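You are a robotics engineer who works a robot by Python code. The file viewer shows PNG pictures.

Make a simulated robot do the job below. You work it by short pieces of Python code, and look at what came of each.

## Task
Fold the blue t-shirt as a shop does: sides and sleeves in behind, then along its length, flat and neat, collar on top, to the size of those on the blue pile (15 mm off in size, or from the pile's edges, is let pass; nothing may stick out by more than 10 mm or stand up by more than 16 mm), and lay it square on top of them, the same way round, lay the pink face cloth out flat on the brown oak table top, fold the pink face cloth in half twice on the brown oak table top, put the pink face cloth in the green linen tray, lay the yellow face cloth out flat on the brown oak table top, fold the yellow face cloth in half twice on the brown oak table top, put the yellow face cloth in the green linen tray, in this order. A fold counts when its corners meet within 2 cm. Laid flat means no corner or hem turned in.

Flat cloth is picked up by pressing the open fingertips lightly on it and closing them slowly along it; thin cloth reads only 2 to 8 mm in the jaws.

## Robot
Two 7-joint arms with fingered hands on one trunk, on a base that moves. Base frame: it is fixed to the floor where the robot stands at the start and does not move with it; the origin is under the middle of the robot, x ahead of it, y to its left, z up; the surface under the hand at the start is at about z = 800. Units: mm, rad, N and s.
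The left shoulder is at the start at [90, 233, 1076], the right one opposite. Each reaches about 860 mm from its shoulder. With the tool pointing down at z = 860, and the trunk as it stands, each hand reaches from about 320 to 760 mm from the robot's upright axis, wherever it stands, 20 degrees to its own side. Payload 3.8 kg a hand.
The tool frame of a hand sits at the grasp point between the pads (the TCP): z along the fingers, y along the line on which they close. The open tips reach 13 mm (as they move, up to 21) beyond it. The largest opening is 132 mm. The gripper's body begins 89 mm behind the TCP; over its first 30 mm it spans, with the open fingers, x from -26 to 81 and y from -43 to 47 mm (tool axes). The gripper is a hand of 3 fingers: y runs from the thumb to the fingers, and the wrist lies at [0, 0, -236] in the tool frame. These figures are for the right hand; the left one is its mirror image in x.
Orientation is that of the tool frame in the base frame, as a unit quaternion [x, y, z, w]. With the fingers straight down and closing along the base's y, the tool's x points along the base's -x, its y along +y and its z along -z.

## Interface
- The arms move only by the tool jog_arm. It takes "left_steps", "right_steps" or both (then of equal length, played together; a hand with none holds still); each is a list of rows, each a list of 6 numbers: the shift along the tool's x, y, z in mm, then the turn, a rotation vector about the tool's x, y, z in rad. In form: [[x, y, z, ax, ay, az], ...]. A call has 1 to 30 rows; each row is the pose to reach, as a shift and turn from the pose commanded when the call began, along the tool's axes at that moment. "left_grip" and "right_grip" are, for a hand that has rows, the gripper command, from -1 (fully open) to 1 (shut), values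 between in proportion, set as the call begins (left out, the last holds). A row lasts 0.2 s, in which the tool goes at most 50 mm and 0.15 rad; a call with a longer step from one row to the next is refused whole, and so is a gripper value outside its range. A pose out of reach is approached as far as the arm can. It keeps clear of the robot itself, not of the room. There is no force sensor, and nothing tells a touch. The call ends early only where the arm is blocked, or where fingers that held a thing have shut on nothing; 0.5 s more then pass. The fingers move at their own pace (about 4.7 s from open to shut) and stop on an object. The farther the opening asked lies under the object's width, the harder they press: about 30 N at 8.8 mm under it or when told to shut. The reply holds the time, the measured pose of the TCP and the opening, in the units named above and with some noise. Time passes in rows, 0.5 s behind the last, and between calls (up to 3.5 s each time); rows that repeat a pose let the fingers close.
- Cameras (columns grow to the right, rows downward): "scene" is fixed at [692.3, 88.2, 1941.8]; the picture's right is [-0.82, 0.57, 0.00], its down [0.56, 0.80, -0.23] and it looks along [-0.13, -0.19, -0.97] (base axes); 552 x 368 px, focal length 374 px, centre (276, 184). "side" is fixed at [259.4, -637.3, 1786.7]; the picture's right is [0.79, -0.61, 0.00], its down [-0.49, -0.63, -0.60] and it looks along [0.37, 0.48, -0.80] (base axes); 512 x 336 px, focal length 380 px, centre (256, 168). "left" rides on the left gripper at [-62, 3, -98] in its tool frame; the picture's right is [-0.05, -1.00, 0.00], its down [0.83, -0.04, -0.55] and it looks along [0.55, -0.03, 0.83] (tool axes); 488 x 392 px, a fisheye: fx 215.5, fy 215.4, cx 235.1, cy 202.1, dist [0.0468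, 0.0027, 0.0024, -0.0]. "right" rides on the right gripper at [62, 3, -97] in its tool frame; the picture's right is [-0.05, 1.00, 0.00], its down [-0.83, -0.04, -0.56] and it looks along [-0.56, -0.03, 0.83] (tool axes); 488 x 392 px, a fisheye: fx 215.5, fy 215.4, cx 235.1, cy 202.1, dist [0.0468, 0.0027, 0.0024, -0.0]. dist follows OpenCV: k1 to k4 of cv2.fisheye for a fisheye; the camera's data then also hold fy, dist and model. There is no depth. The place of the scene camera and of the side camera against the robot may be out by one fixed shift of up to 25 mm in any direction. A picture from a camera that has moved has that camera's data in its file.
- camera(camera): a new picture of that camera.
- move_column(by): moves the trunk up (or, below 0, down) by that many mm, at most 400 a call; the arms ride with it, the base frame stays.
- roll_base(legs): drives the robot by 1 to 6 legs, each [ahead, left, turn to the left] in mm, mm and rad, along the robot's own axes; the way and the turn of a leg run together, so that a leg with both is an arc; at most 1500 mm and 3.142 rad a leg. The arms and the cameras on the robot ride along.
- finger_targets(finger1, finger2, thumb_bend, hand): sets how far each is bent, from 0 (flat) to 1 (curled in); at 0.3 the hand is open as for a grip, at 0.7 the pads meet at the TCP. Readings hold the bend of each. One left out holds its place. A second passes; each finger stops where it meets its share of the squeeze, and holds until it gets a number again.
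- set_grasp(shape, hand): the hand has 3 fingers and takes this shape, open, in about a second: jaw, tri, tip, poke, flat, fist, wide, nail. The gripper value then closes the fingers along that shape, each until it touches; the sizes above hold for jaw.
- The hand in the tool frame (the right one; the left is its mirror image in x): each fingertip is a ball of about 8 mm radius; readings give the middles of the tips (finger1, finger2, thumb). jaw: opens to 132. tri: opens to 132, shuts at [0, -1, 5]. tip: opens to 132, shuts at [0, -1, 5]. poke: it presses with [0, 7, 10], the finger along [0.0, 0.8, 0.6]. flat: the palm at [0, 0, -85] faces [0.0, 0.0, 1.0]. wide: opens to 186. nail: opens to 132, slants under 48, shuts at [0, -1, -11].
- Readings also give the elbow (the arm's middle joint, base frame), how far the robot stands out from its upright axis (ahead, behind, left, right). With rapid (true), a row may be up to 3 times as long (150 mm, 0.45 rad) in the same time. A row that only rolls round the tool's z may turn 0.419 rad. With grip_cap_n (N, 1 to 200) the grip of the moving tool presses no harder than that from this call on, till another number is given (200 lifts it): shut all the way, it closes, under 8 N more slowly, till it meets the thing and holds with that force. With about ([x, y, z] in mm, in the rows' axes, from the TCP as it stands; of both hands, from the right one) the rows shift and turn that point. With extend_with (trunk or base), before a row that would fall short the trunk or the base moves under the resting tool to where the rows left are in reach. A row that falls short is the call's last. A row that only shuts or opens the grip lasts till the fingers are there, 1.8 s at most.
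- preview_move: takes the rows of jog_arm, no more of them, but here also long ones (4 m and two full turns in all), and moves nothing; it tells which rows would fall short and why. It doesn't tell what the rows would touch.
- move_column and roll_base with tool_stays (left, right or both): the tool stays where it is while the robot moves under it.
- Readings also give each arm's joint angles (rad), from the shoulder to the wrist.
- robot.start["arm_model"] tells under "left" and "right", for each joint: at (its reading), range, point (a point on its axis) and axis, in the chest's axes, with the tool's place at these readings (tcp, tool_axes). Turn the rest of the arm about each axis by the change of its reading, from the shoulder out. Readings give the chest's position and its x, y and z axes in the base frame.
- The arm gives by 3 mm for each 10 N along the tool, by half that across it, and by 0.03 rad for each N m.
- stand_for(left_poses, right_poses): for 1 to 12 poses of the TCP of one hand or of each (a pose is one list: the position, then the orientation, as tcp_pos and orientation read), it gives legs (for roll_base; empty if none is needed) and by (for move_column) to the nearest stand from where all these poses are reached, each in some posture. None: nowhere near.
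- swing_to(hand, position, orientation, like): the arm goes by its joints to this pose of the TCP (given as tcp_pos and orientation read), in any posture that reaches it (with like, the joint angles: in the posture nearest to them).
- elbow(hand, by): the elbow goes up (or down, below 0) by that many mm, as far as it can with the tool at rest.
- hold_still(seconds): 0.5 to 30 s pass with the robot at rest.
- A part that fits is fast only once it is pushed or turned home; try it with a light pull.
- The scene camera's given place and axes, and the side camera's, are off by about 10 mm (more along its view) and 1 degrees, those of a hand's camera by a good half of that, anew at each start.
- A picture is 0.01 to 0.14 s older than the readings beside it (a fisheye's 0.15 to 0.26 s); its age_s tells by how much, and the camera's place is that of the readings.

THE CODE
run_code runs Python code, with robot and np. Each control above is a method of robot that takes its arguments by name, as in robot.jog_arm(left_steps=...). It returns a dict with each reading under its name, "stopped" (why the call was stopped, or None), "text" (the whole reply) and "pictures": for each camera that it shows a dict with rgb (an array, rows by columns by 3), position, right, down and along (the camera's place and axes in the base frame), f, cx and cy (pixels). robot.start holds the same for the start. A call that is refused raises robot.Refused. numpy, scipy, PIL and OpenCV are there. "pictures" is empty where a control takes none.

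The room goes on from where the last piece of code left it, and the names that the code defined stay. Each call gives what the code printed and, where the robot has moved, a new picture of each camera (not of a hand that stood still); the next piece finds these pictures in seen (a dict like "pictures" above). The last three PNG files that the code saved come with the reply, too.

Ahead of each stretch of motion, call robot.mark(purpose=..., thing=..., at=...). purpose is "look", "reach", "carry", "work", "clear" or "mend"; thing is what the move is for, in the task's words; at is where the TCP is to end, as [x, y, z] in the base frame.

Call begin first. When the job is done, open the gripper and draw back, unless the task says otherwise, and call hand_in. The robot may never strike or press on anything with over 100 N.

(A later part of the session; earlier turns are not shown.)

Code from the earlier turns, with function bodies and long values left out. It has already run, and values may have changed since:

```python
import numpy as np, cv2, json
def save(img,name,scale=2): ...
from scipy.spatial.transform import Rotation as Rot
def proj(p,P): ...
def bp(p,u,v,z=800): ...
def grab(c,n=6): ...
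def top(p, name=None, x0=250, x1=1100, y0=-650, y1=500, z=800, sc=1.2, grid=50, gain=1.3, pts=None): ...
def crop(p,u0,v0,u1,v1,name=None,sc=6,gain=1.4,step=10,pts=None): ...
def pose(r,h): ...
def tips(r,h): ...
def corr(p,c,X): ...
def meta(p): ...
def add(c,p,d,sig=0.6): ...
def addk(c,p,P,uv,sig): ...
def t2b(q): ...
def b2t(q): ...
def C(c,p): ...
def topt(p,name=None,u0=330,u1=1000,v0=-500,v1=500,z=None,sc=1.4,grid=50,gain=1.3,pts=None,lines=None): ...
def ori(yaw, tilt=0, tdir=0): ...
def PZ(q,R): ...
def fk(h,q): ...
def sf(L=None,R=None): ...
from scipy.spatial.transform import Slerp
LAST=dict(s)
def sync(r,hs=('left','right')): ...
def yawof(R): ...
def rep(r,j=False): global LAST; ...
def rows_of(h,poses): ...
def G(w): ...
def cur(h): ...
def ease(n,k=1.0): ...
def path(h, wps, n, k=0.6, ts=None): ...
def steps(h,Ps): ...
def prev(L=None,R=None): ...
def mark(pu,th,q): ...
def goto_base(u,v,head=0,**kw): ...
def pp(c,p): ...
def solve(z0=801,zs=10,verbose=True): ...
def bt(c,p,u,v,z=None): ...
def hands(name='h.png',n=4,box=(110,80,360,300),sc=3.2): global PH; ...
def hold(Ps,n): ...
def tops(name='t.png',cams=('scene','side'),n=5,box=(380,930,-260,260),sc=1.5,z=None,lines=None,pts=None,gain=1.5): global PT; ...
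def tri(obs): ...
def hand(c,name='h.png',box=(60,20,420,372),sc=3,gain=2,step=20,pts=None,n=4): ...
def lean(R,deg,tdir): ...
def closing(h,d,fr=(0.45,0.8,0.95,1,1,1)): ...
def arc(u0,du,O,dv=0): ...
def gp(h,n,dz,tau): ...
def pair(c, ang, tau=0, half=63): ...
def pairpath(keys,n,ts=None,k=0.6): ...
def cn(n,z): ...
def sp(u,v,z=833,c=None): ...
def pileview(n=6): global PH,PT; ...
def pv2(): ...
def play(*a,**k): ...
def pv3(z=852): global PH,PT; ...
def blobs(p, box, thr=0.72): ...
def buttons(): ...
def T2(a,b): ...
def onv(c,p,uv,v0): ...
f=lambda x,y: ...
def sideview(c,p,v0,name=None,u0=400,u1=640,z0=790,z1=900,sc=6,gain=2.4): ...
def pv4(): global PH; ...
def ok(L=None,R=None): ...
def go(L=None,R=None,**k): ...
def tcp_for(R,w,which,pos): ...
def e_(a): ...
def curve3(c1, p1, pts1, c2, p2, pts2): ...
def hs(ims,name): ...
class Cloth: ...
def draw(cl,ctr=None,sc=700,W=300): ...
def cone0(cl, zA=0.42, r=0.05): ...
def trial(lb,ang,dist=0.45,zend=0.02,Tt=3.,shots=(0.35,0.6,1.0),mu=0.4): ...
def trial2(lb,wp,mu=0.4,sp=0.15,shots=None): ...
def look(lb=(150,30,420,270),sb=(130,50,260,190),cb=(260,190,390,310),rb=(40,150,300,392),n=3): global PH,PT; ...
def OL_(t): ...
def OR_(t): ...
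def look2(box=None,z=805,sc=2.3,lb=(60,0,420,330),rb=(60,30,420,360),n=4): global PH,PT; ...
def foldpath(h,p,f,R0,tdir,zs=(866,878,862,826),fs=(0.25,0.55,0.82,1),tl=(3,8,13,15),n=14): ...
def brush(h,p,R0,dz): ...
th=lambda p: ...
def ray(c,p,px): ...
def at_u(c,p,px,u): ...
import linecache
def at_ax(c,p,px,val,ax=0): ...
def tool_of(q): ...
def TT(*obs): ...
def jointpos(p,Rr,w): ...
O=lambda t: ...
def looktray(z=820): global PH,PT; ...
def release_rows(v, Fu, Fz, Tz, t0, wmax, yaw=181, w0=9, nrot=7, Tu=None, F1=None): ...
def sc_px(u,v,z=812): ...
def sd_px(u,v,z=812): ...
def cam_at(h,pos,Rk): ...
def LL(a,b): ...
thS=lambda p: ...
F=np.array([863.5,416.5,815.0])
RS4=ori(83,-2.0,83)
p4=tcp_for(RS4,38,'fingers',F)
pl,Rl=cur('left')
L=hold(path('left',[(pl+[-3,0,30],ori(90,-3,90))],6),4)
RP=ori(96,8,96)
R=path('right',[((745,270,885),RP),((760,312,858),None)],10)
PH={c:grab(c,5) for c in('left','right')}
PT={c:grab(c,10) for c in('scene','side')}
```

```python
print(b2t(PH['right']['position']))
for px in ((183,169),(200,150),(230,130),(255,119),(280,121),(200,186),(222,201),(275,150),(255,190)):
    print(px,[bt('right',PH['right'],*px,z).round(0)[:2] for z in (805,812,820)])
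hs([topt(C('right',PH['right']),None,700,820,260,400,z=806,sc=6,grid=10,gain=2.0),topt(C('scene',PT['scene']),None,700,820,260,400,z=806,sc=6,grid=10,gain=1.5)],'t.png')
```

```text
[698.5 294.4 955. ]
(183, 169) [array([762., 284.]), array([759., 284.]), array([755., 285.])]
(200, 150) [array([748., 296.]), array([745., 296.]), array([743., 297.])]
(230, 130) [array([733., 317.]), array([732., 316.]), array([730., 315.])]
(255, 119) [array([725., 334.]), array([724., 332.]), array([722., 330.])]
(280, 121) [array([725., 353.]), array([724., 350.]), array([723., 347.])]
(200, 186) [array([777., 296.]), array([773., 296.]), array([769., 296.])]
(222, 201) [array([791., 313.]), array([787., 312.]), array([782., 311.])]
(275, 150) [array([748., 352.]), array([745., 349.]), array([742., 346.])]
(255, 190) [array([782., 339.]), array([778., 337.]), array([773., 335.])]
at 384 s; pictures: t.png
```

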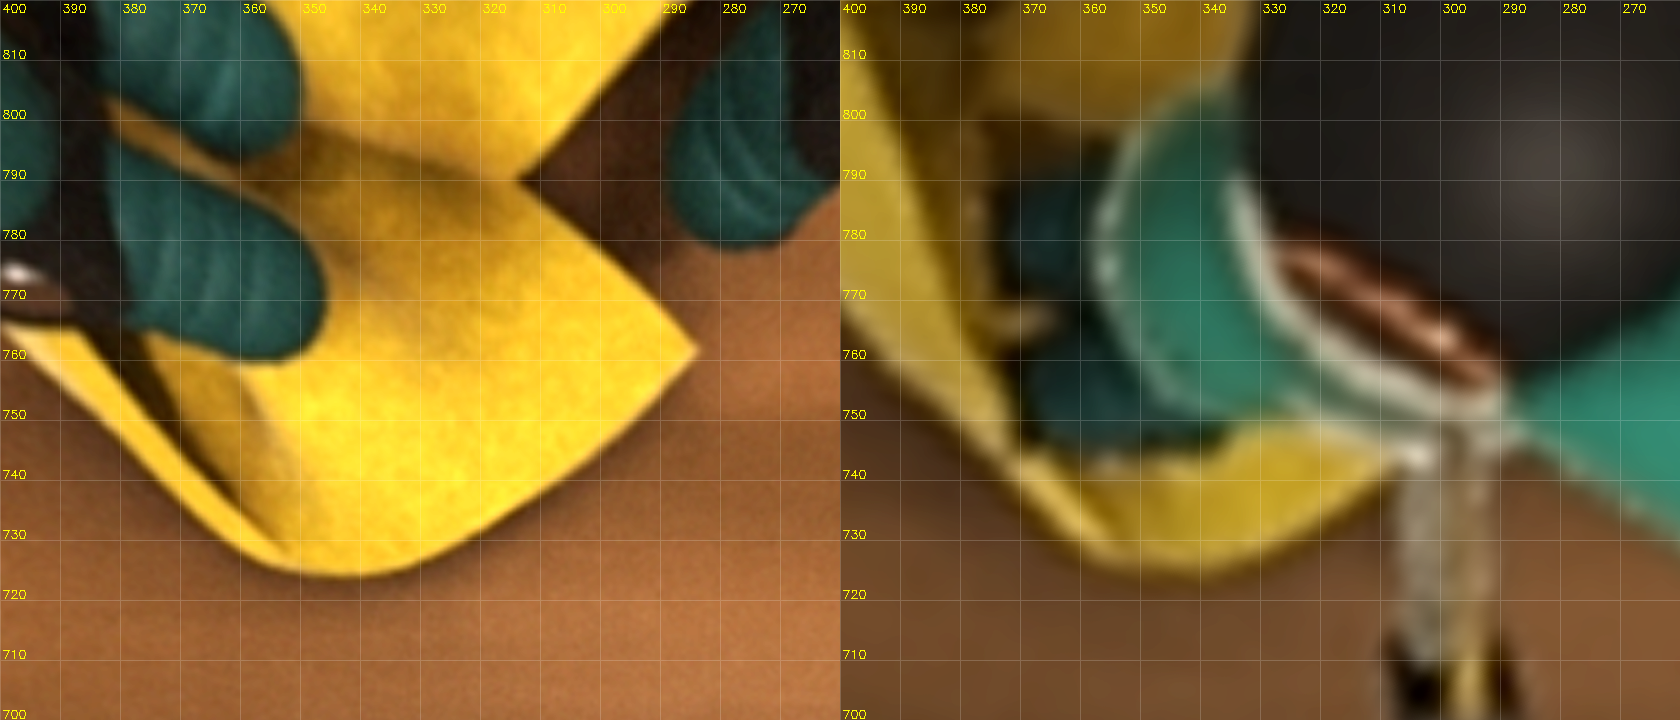

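```python
RP=ori(96,1.5,96)
p5=tcp_for(RP,37,'thumb',(760.3,292,809.0)); print(p5)
R=hold(path('right',[(p5+[0,0,12],RP),(p5,None)],7,ts=(0,4,7)),1)
mark('reach','near corner of the yellow face cloth',p5)
r=go(None,R)
P1={'right':grab('right',2)}
R=closing('right',18*e_(96)+[0,0,0.3],fr=(.25,.5,.72,.9,1,1,1,1))
r=go(None,R,wr=0,grip_cap_n=13)
PH={c:grab(c,4) for c in('left','right')}
hs([crop(P1['right'],130,110,360,310,None,sc=4,gain=2.0,step=10),crop(PH['right'],130,110,360,310,None,sc=4,gain=2.0,step=10)],'h.png')
```

```text
[757.4 319.2 813.7]
left uvz [859.3 407.5 851.1] err [-0.   0.3 -0.1] rot err 0.007 yaw 89.7 w 0.0 tips y [ 7.6  6.4 -8.1] z [6.  6.5 4.4]
right uvz [757.7 319.2 814.4] err [ 0.3 -0.   0.7] rot err 0.003 yaw 96.0 w 37.0 tips y [ 27.3  28.2 -28.8] z [4.6 5.1 4.5]
t 386.1 base [182.7 180.3] head -0.0 chest [ 226.3  183.3 1066.6]
left uvz [859.3 407.6 851. ] err [-0.1  0.3 -0.2] rot err 0.007 yaw 89.7 w 0.0 tips y [ 7.6  6.4 -8.1] z [6.  6.5 4.4]
right uvz [755.9 336.5 814.8] err [ 0.4 -0.7  0.8] rot err 0.003 yaw 96.0 w 0.0 tips y [ 6.1  6.6 -6.2] z [5.  5.6 5.1]
t 388.3 base [182.7 180.3] head -0.0 chest [ 226.3  183.3 1066.6]
at 389 s; pictures: scene, right, side, h.png
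```

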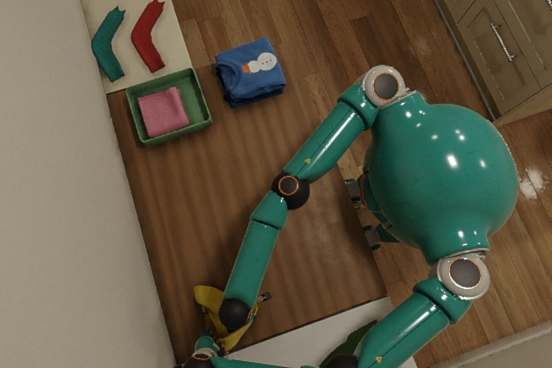

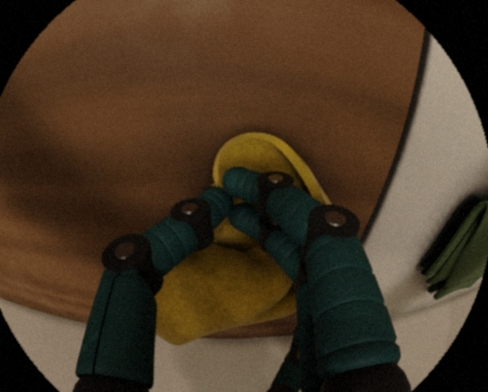

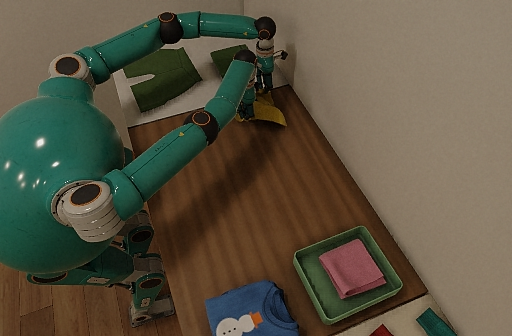

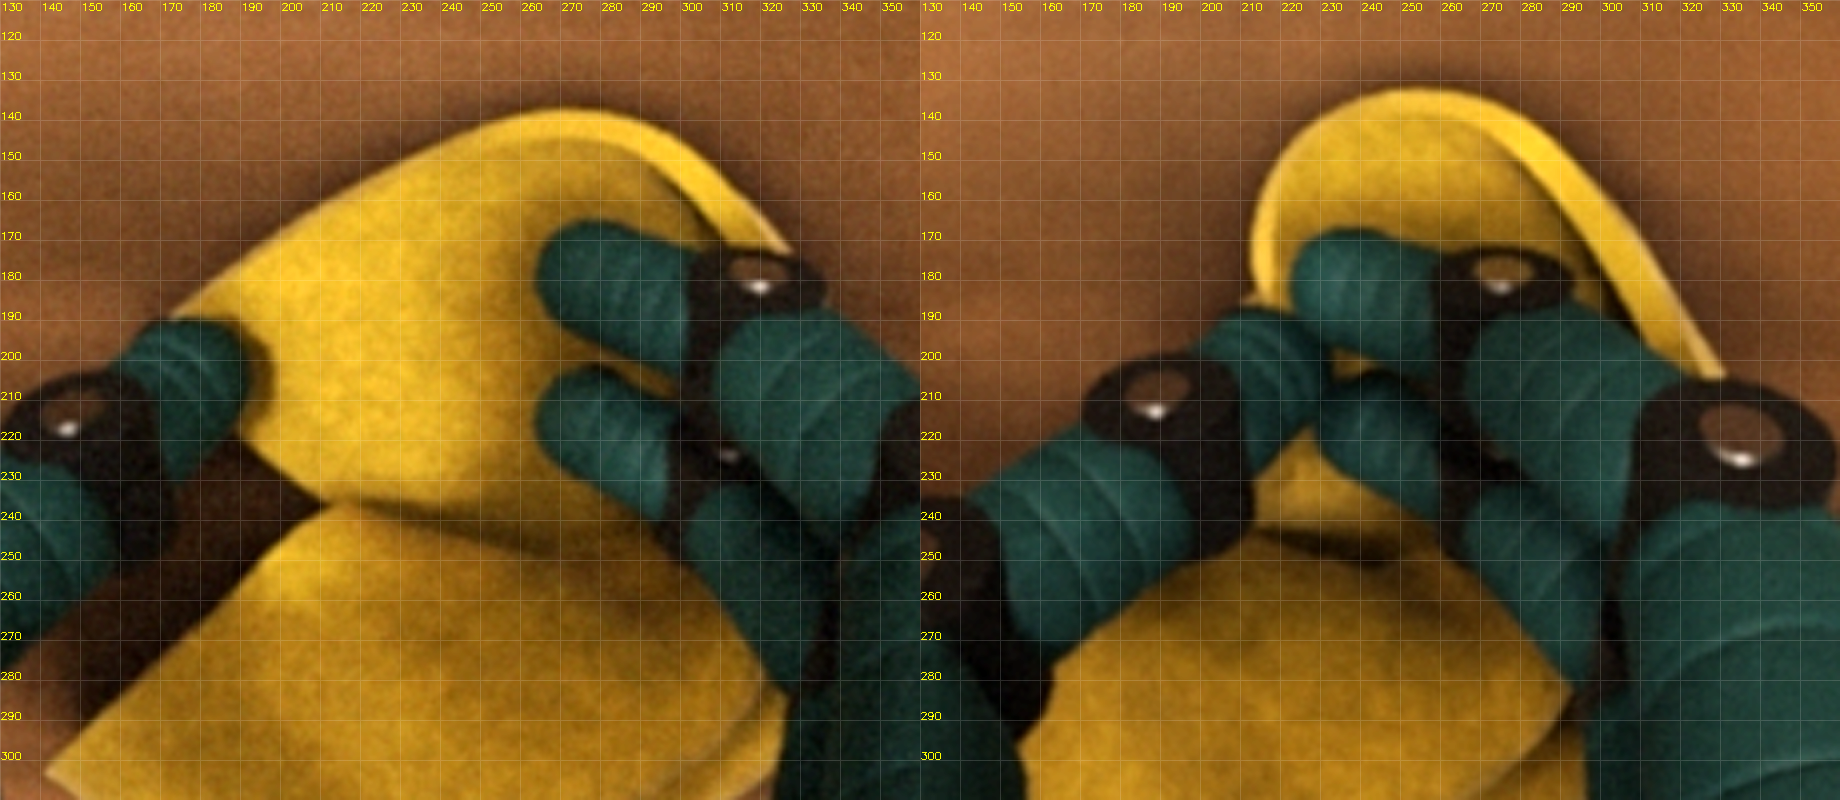

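```python
PH={c:grab(c,10) for c in('left','right')}
hs([crop(PH['right'],180,125,300,265,None,sc=6.5,gain=2.6,step=10),crop(PH['left'],225,220,420,350,None,sc=5,gain=2.2,step=10)],'h.png')
print(LAST['right_fingertips'],LAST['right_bend'],LAST['left_fingertips'])
```

```text
[[12.1, 6.1, 5.0], [-12.4, 6.6, 5.6], [0.7, -6.2, 5.1]] [0.71, 0.7, 0.7] [[-12.0, 7.6, 6.0], [12.0, 6.4, 6.5], [-0.5, -8.1, 4.4]]
at 389 s; pictures: h.png
```

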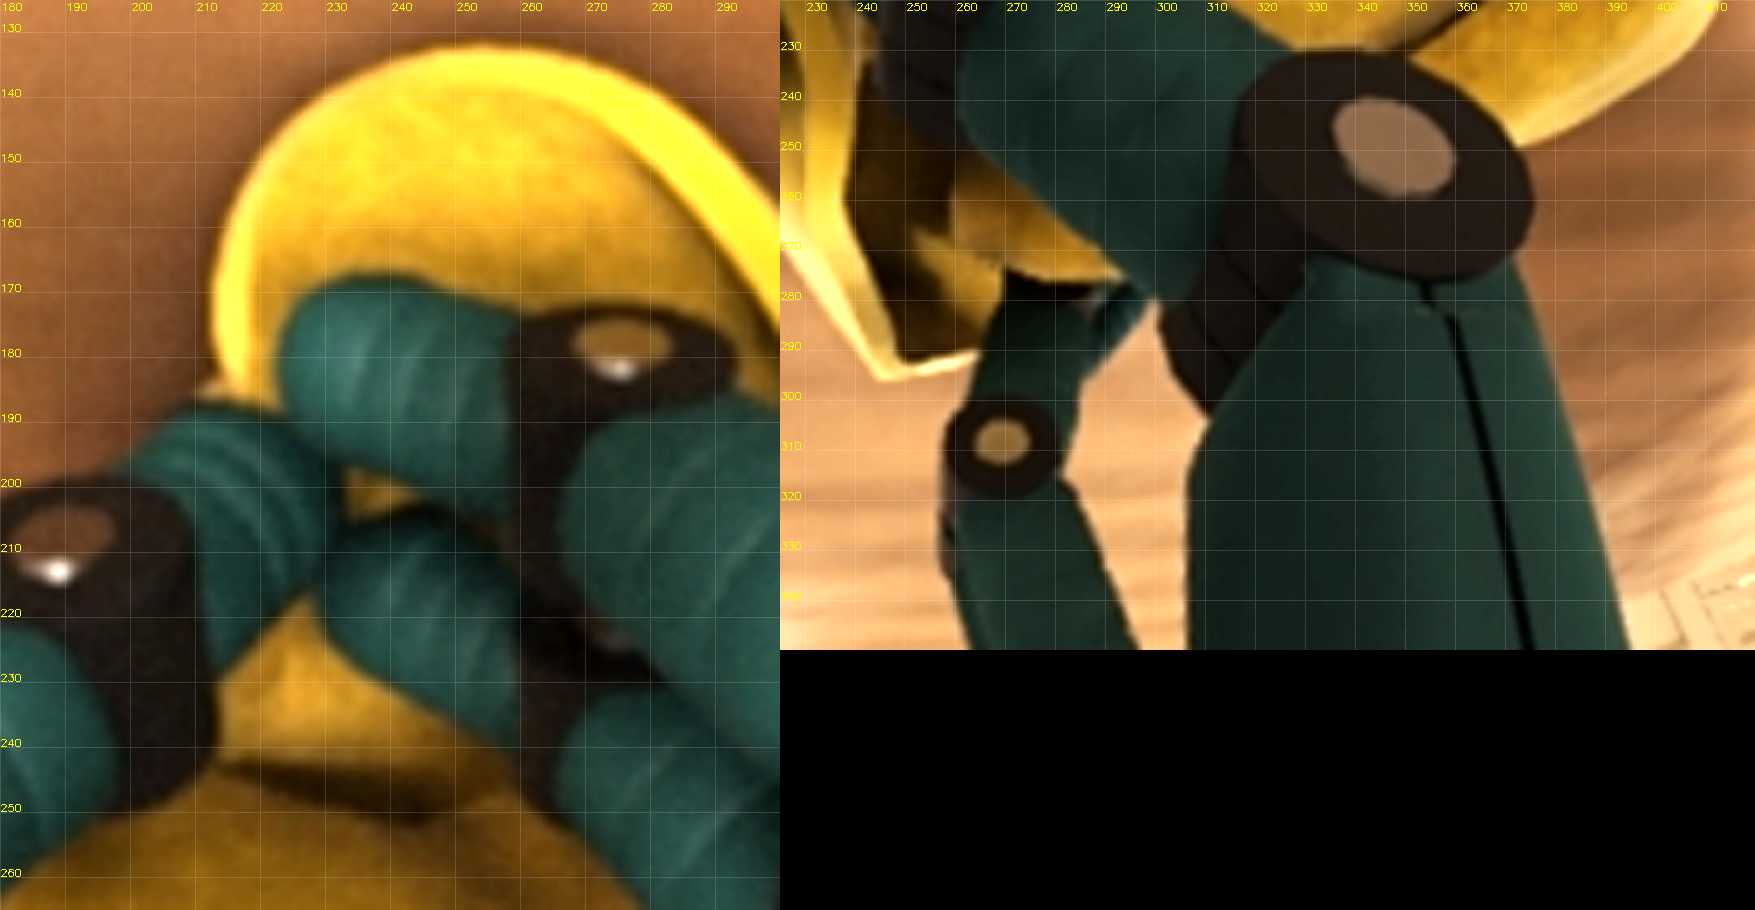

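```python
pr,Rr=cur('right'); RP=ori(96,0,96)
R=[(pr-18*e_(96)*f+[0,0,-2.2*g],Slerp([0,1],Rot.concatenate([Rr,RP]))(g)) for f,g in zip((.1,.3,.5,.7,.88,1,1,1,1),(.1,.2,.3,.4,.5,.6,.8,1,1))]
mark('mend','near corner of the yellow face cloth',R[-1][0])
r=go(None,R,wr=38)
PH={c:grab(c,4) for c in('right',)}
crop(PH['right'],130,110,360,310,'h.png',sc=4.5,gain=2.0,step=10);
```

```text
left uvz [859.2 407.7 851. ] err [-0.2  0.4 -0.2] rot err 0.007 yaw 89.7 w 0.0 tips y [ 7.6  6.4 -8.1] z [6.  6.5 4.4]
right uvz [757.8 319.  813.1] err [ 0.4 -0.2  1.3] rot err 0.006 yaw 96.1 w 38.6 tips y [ 27.4  27.6 -28.2] z [5.1 4.6 4.3]
t 390.8 base [182.7 180.3] head -0.0 chest [ 226.2  183.4 1066.6]
at 391 s; pictures: scene, right, side, h.png
```

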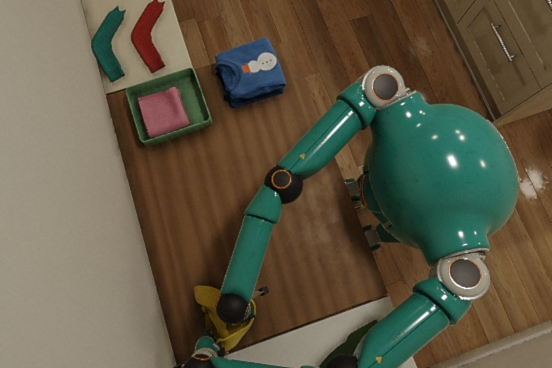

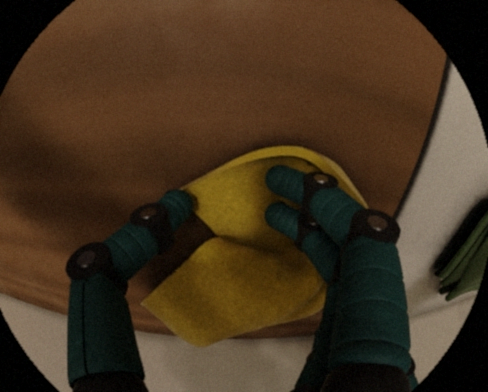

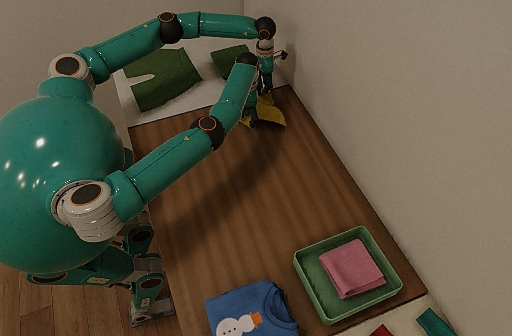

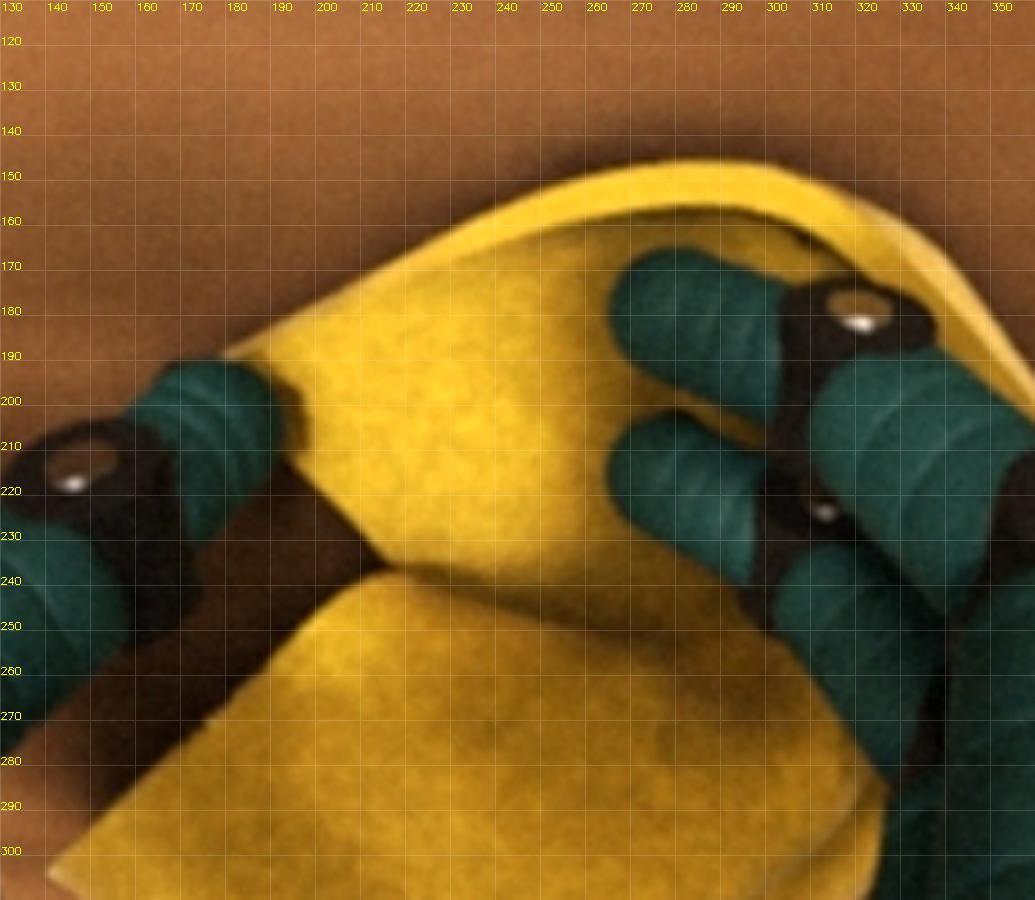

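```python
pr,Rr=cur('right'); pm=b2t(np.array(LAST['right_tcp_pos']))
cp=pm+b2t(Rr.apply([0,-28.2,4.3]))-[0,0,8]; print('thumb contact',cp.round(1),proj(C('right',PH['right']),t2b(cp)).round(0),'tip',bt('right',PH['right'],174.7,191.7,803).round(1))
R=[(pr+18.5*e_(96)*f+[0,0,-1.2*g],Rr) for f,g in zip((.25,.5,.72,.9,1,1,1,1),(1,1,1,1,1,1,1,1))]
mark('mend','near corner of the yellow face cloth',R[-1][0])
r=go(None,R,wr=0,grip_cap_n=13)
PH={c:grab(c,4) for c in('right',)}
crop(PH['right'],130,110,360,310,'h.png',sc=4.5,gain=2.0,step=10);
```

```text
thumb contact [760.7 291.  800.8] [182. 196.] tip [756.4 287.5 803. ]
left uvz [858.9 407.7 851.3] err [-0.5  0.4  0.1] rot err 0.007 yaw 89.7 w 0.0 tips y [ 7.6  6.4 -8.1] z [6.  6.5 4.4]
right uvz [754.9 338.  813.7] err [-0.6  0.4  3.1] rot err 0.005 yaw 96.1 w 0.0 tips y [  6.    6.3 -10.4] z [5.7 6.1 5.3]
t 393.1 base [182.7 180.3] head -0.0 chest [ 225.8  183.4 1066.7]
at 393 s; pictures: scene, right, side, h.png
```

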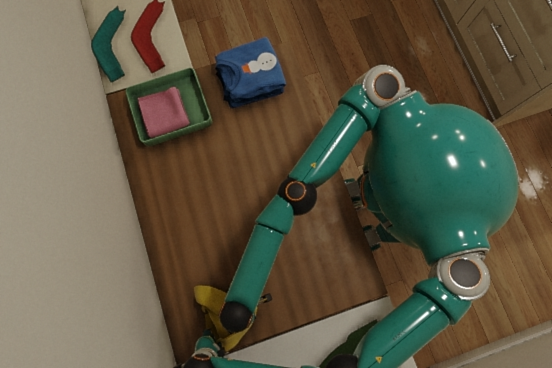

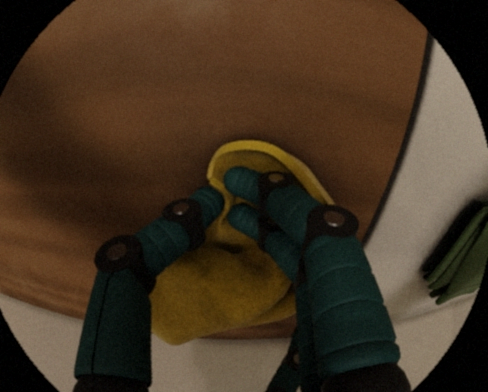

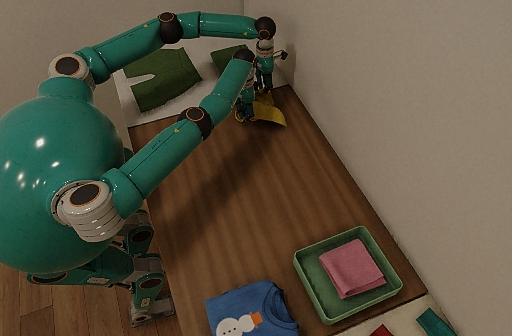

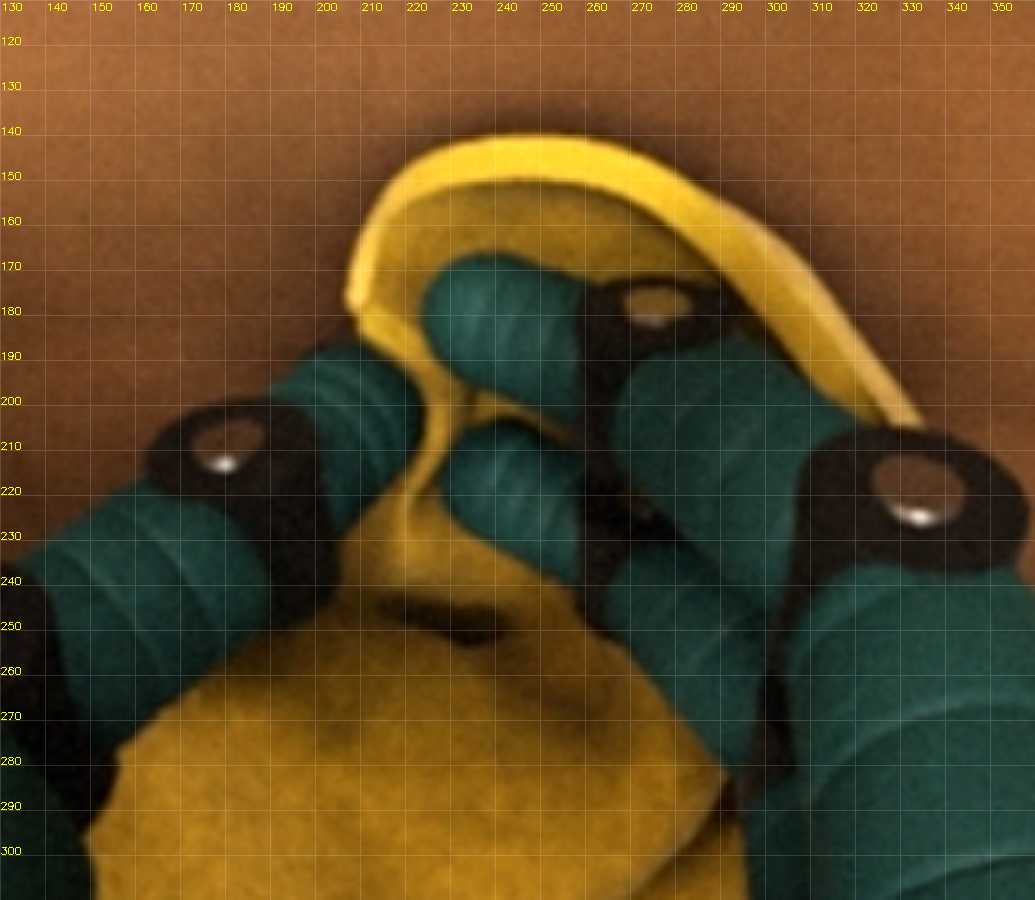

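```python
pl,Rl=cur('left'); pr,Rr=cur('right')
R=path('right',[(pr+[0,-3,25],None),((742,305,885),ori(85,3,60))],7)
L=path('left',[((850,405,900),ori(100,0,0))],7)
mark('work','lay the yellow face cloth out flat: lift it by two corners',R[-1][0])
r=go(L,R)
PH={c:grab(c,3) for c in('left','right')}
hs([crop(PH['left'],110,60,420,330,None,sc=3.1,gain=1.8,step=10),crop(PH['right'],110,90,380,330,None,sc=3.5,gain=2.0,step=10)],'h.png')
```

```text
left uvz [849.7 405.2 899.8] err [-0.3  0.2 -0.2] rot err 0.005 yaw 100.1 w 0.0 tips y [ 7.6  6.4 -8.1] z [6.  6.5 4.4]
right uvz [742.4 304.8 885.8] err [ 0.4 -0.2  0.8] rot err 0.004 yaw 85.2 w 0.0 tips y [ 6.   6.3 -9.7] z [5.7 6.1 5.3]
t 395.3 base [182.7 180.3] head -0.0 chest [ 226.   183.7 1067.3]
at 396 s; pictures: scene, right, left, side, h.png
```

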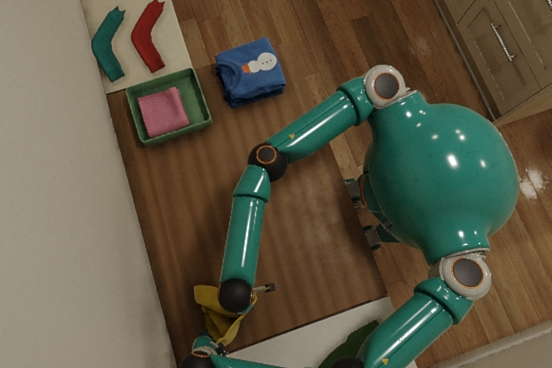

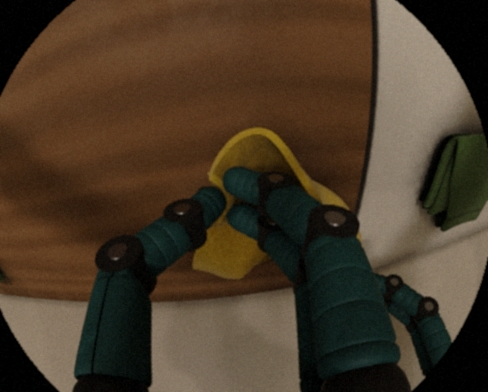

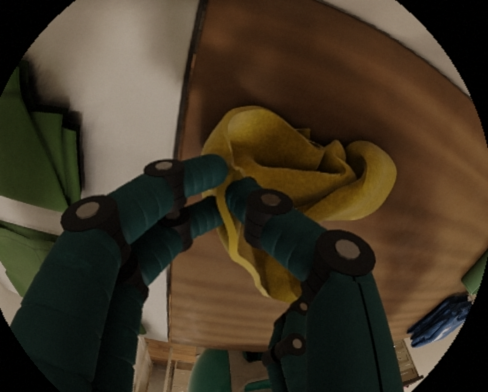

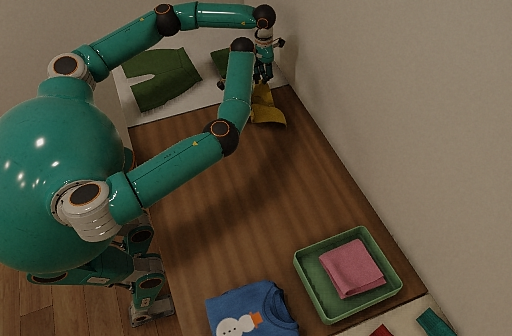

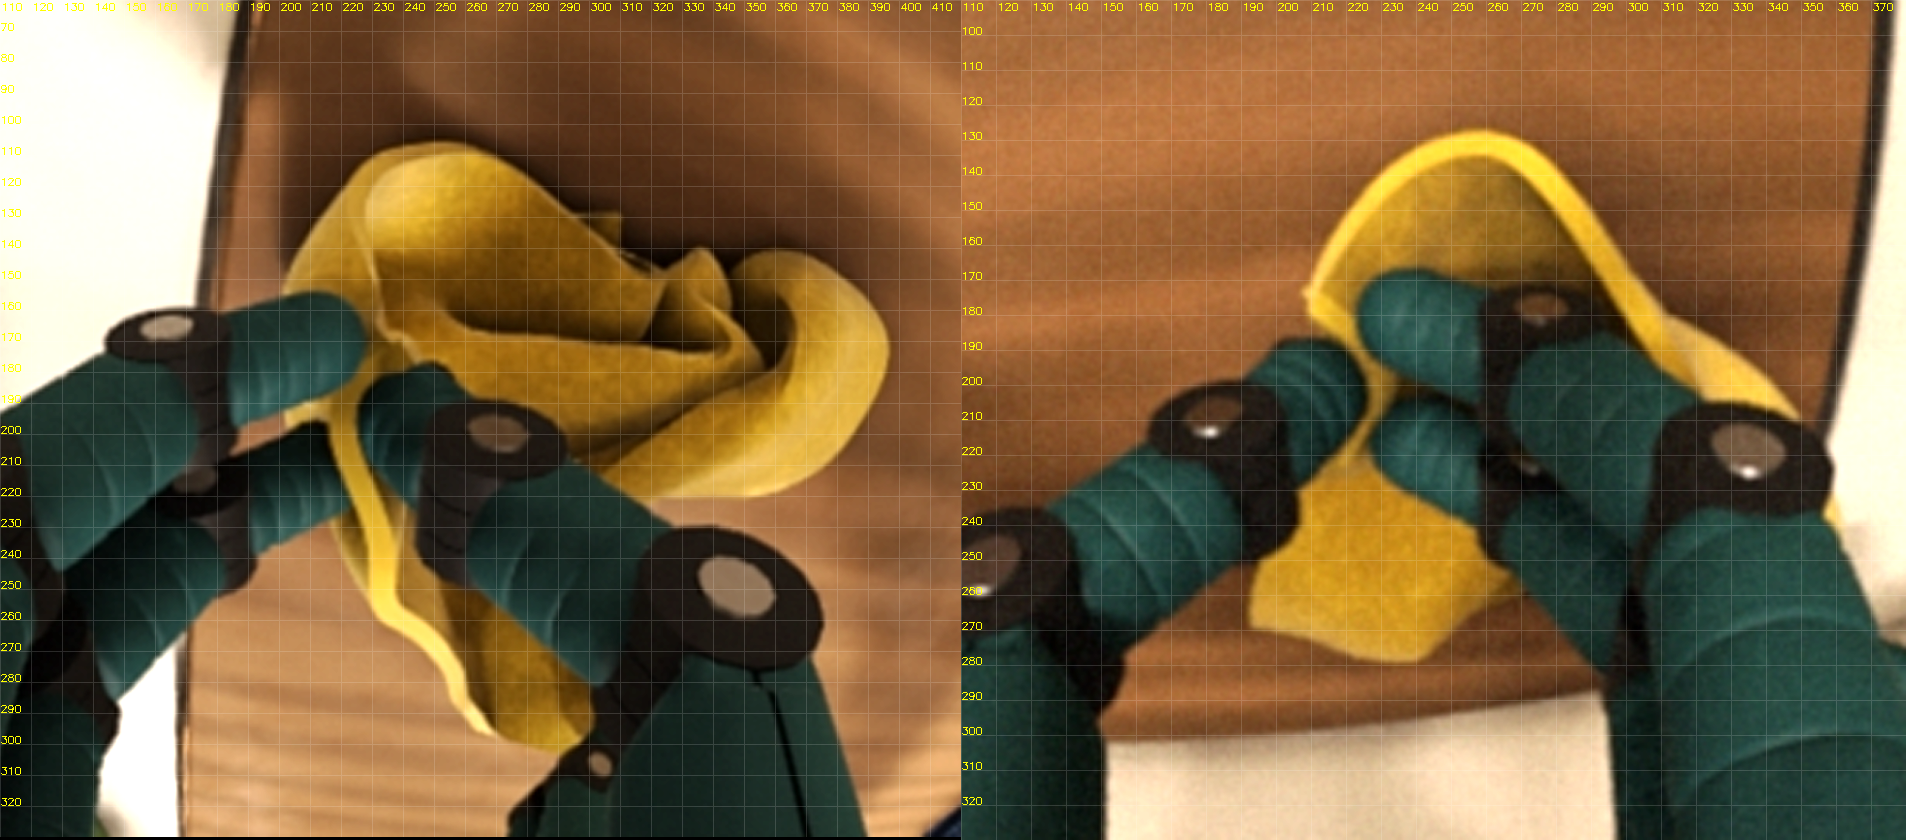

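```python
YL=lambda t:ori(178,t,0); YR=lambda t:ori(2,t,0)
L=path('left',[((825,375,980),ori(130,10,0)),((800,325,1070),ori(160,20,0)),((795,292,1112),YL(26))],18,k=0.4)
R=path('right',[((755,235,970),ori(55,10,0)),((780,135,1065),ori(22,20,0)),((795,82,1112),YR(26))],18,k=0.4)
print([round(np.linalg.norm(a[0]-b[0])) for a,b in zip(L,R)])
mark('work','lay the yellow face cloth out flat: lift it by two corners',R[-1][0])
r=go(L,R)
PH={c:grab(c,1) for c in('left','right')}; PT={c:grab(c,2) for c in('scene','side')}
hs([crop(PH['left'],60,30,440,392,None,sc=2.5,gain=1.8,step=0),crop(PH['right'],60,30,440,392,None,sc=2.5,gain=2.0,step=0)],'h.png')
crop(PT['side'],200,50,340,200,'t.png',sc=6,gain=1.6,step=0);
```

```text
[148, 149, 150, 151, 153, 155, 159, 164, 170, 176, 183, 189, 195, 199, 203, 206, 208, 210]
left uvz [ 794.1  291.4 1112. ] err [-0.9 -0.6  0. ] rot err 0.006 yaw 177.6 w 0.0 tips y [ 6.2  6.4 -7. ] z [5.6 6.5 4.8]
right uvz [ 794.3   82.1 1112.5] err [-0.7  0.1  0.5] rot err 0.003 yaw 2.3 w 0.0 tips y [ 5.4  5.9 -8.9] z [4.8 6.3 4.7]
t 399.6 base [182.7 180.3] head -0.0 chest [ 226.   183.2 1067.3]
at 401 s; pictures: scene, right, left, side, h.png, t.png
```

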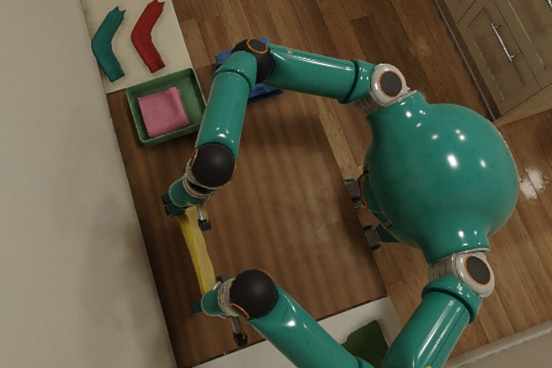

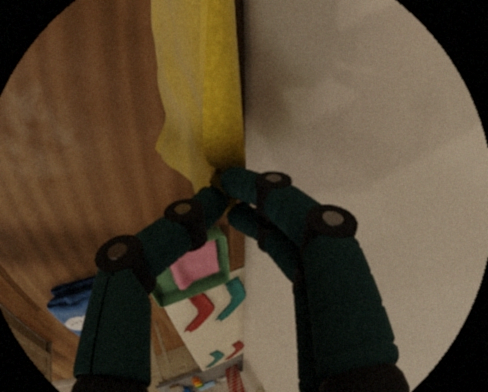

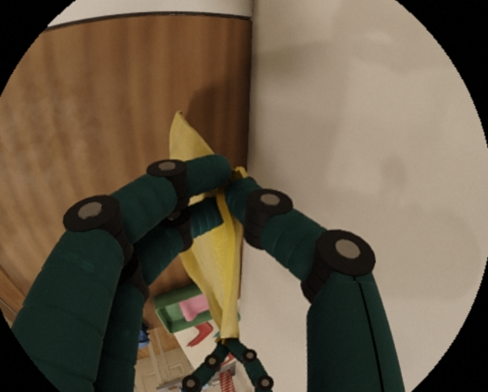

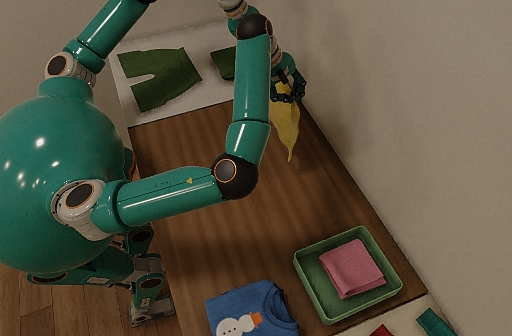

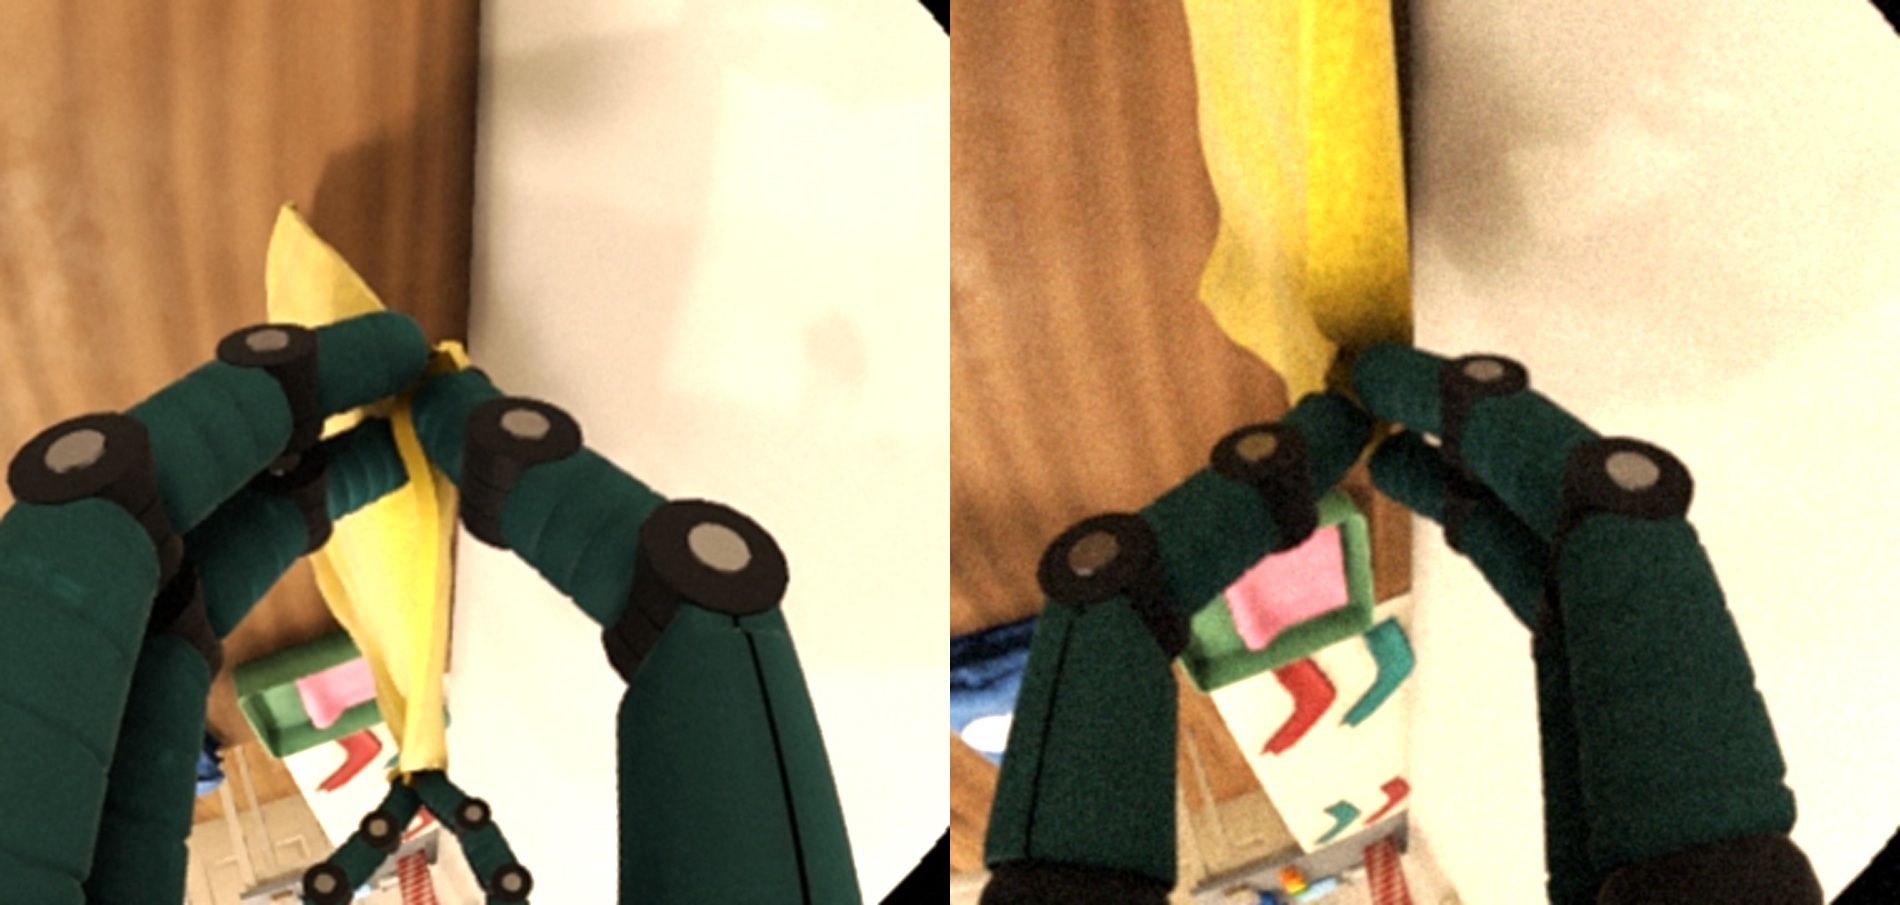

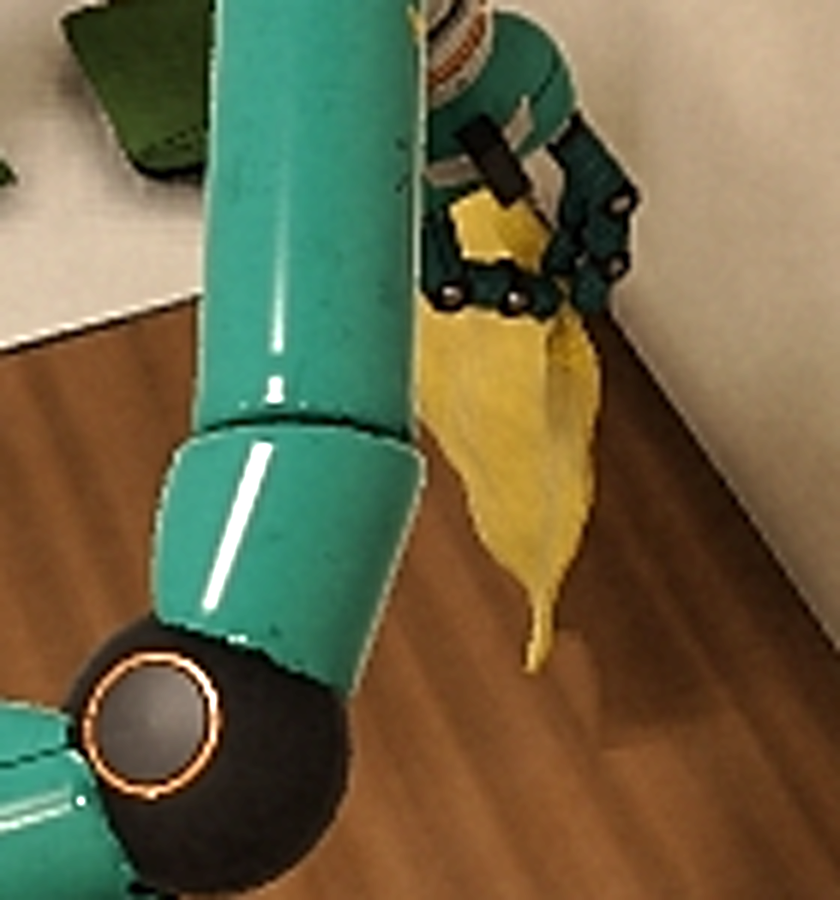

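```python
mark('work','lay the yellow face cloth out flat',(712,55,1112))
r=goto_base(100,52,head=0)
keys=[(800,1100,28),(848,1068,34),(790,1045,30),(715,1012,26),(635,950,22),(560,875,18),(515,838,15),(492,826,14)]
def lay(vc,hw,n=24):
    L=path('left',[((u,vc+hw,z),YL(t)) for u,z,t in keys],n,k=0.45)
    R=path('right',[((u,vc-hw,z),YR(t)) for u,z,t in keys],n,k=0.45)
    return L,R
L,R=lay(55,107)
print(ok(L,R)); print([p.round(0) for p,_ in L])
cs=[k for k in linecache.cache if k.startswith('code')]
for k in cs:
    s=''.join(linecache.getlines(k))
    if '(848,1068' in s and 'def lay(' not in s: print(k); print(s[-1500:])
```

```text
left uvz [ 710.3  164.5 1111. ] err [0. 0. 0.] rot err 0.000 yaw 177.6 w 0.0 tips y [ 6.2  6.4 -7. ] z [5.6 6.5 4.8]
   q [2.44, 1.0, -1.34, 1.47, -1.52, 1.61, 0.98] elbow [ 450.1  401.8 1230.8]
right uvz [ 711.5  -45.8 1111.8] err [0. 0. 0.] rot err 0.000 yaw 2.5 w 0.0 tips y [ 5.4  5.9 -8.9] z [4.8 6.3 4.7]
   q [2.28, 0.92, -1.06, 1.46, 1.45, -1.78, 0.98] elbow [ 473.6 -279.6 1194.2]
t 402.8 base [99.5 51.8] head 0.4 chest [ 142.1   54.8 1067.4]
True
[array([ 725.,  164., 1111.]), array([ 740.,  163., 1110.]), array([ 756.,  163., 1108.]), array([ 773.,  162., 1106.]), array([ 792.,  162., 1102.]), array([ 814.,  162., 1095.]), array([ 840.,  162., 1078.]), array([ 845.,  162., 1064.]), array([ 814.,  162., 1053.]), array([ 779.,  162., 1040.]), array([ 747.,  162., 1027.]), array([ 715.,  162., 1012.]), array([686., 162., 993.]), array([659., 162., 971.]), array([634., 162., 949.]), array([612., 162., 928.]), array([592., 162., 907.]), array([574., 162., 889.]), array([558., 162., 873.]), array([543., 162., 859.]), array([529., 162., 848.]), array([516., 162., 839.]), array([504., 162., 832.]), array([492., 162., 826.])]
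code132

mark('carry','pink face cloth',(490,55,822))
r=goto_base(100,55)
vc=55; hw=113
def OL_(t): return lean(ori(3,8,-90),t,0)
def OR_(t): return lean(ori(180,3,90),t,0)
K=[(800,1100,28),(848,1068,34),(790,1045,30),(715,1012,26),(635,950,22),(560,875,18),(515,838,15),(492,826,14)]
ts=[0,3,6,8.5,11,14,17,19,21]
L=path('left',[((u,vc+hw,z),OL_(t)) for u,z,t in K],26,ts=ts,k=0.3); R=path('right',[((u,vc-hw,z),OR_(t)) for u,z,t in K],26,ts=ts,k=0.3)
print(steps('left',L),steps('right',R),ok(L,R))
at 403 s; pictures: scene, right, left, side
```

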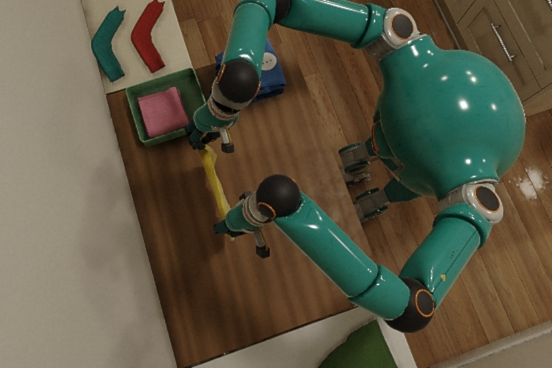

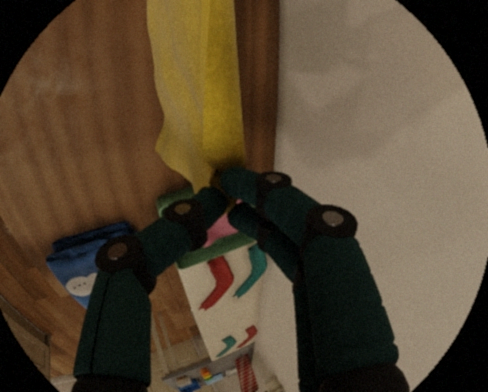

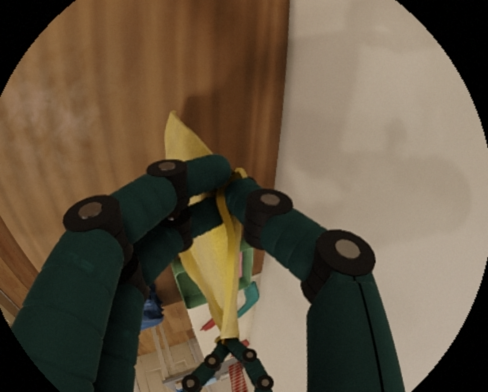

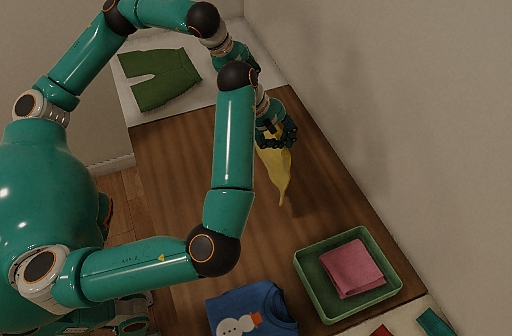

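```python
PH={c:grab(c,2) for c in('left','right')}; PT={c:grab(c,3) for c in('scene','side')}
hs([crop(PH['left'],140,90,280,360,None,sc=3.3,gain=1.8,step=10),crop(PH['right'],130,0,270,230,None,sc=3.8,gain=2.0,step=10),crop(PT['side'],245,130,310,215,None,sc=10,gain=1.6,step=5)],'h.png')
```

```text
at 406 s; pictures: h.png
```

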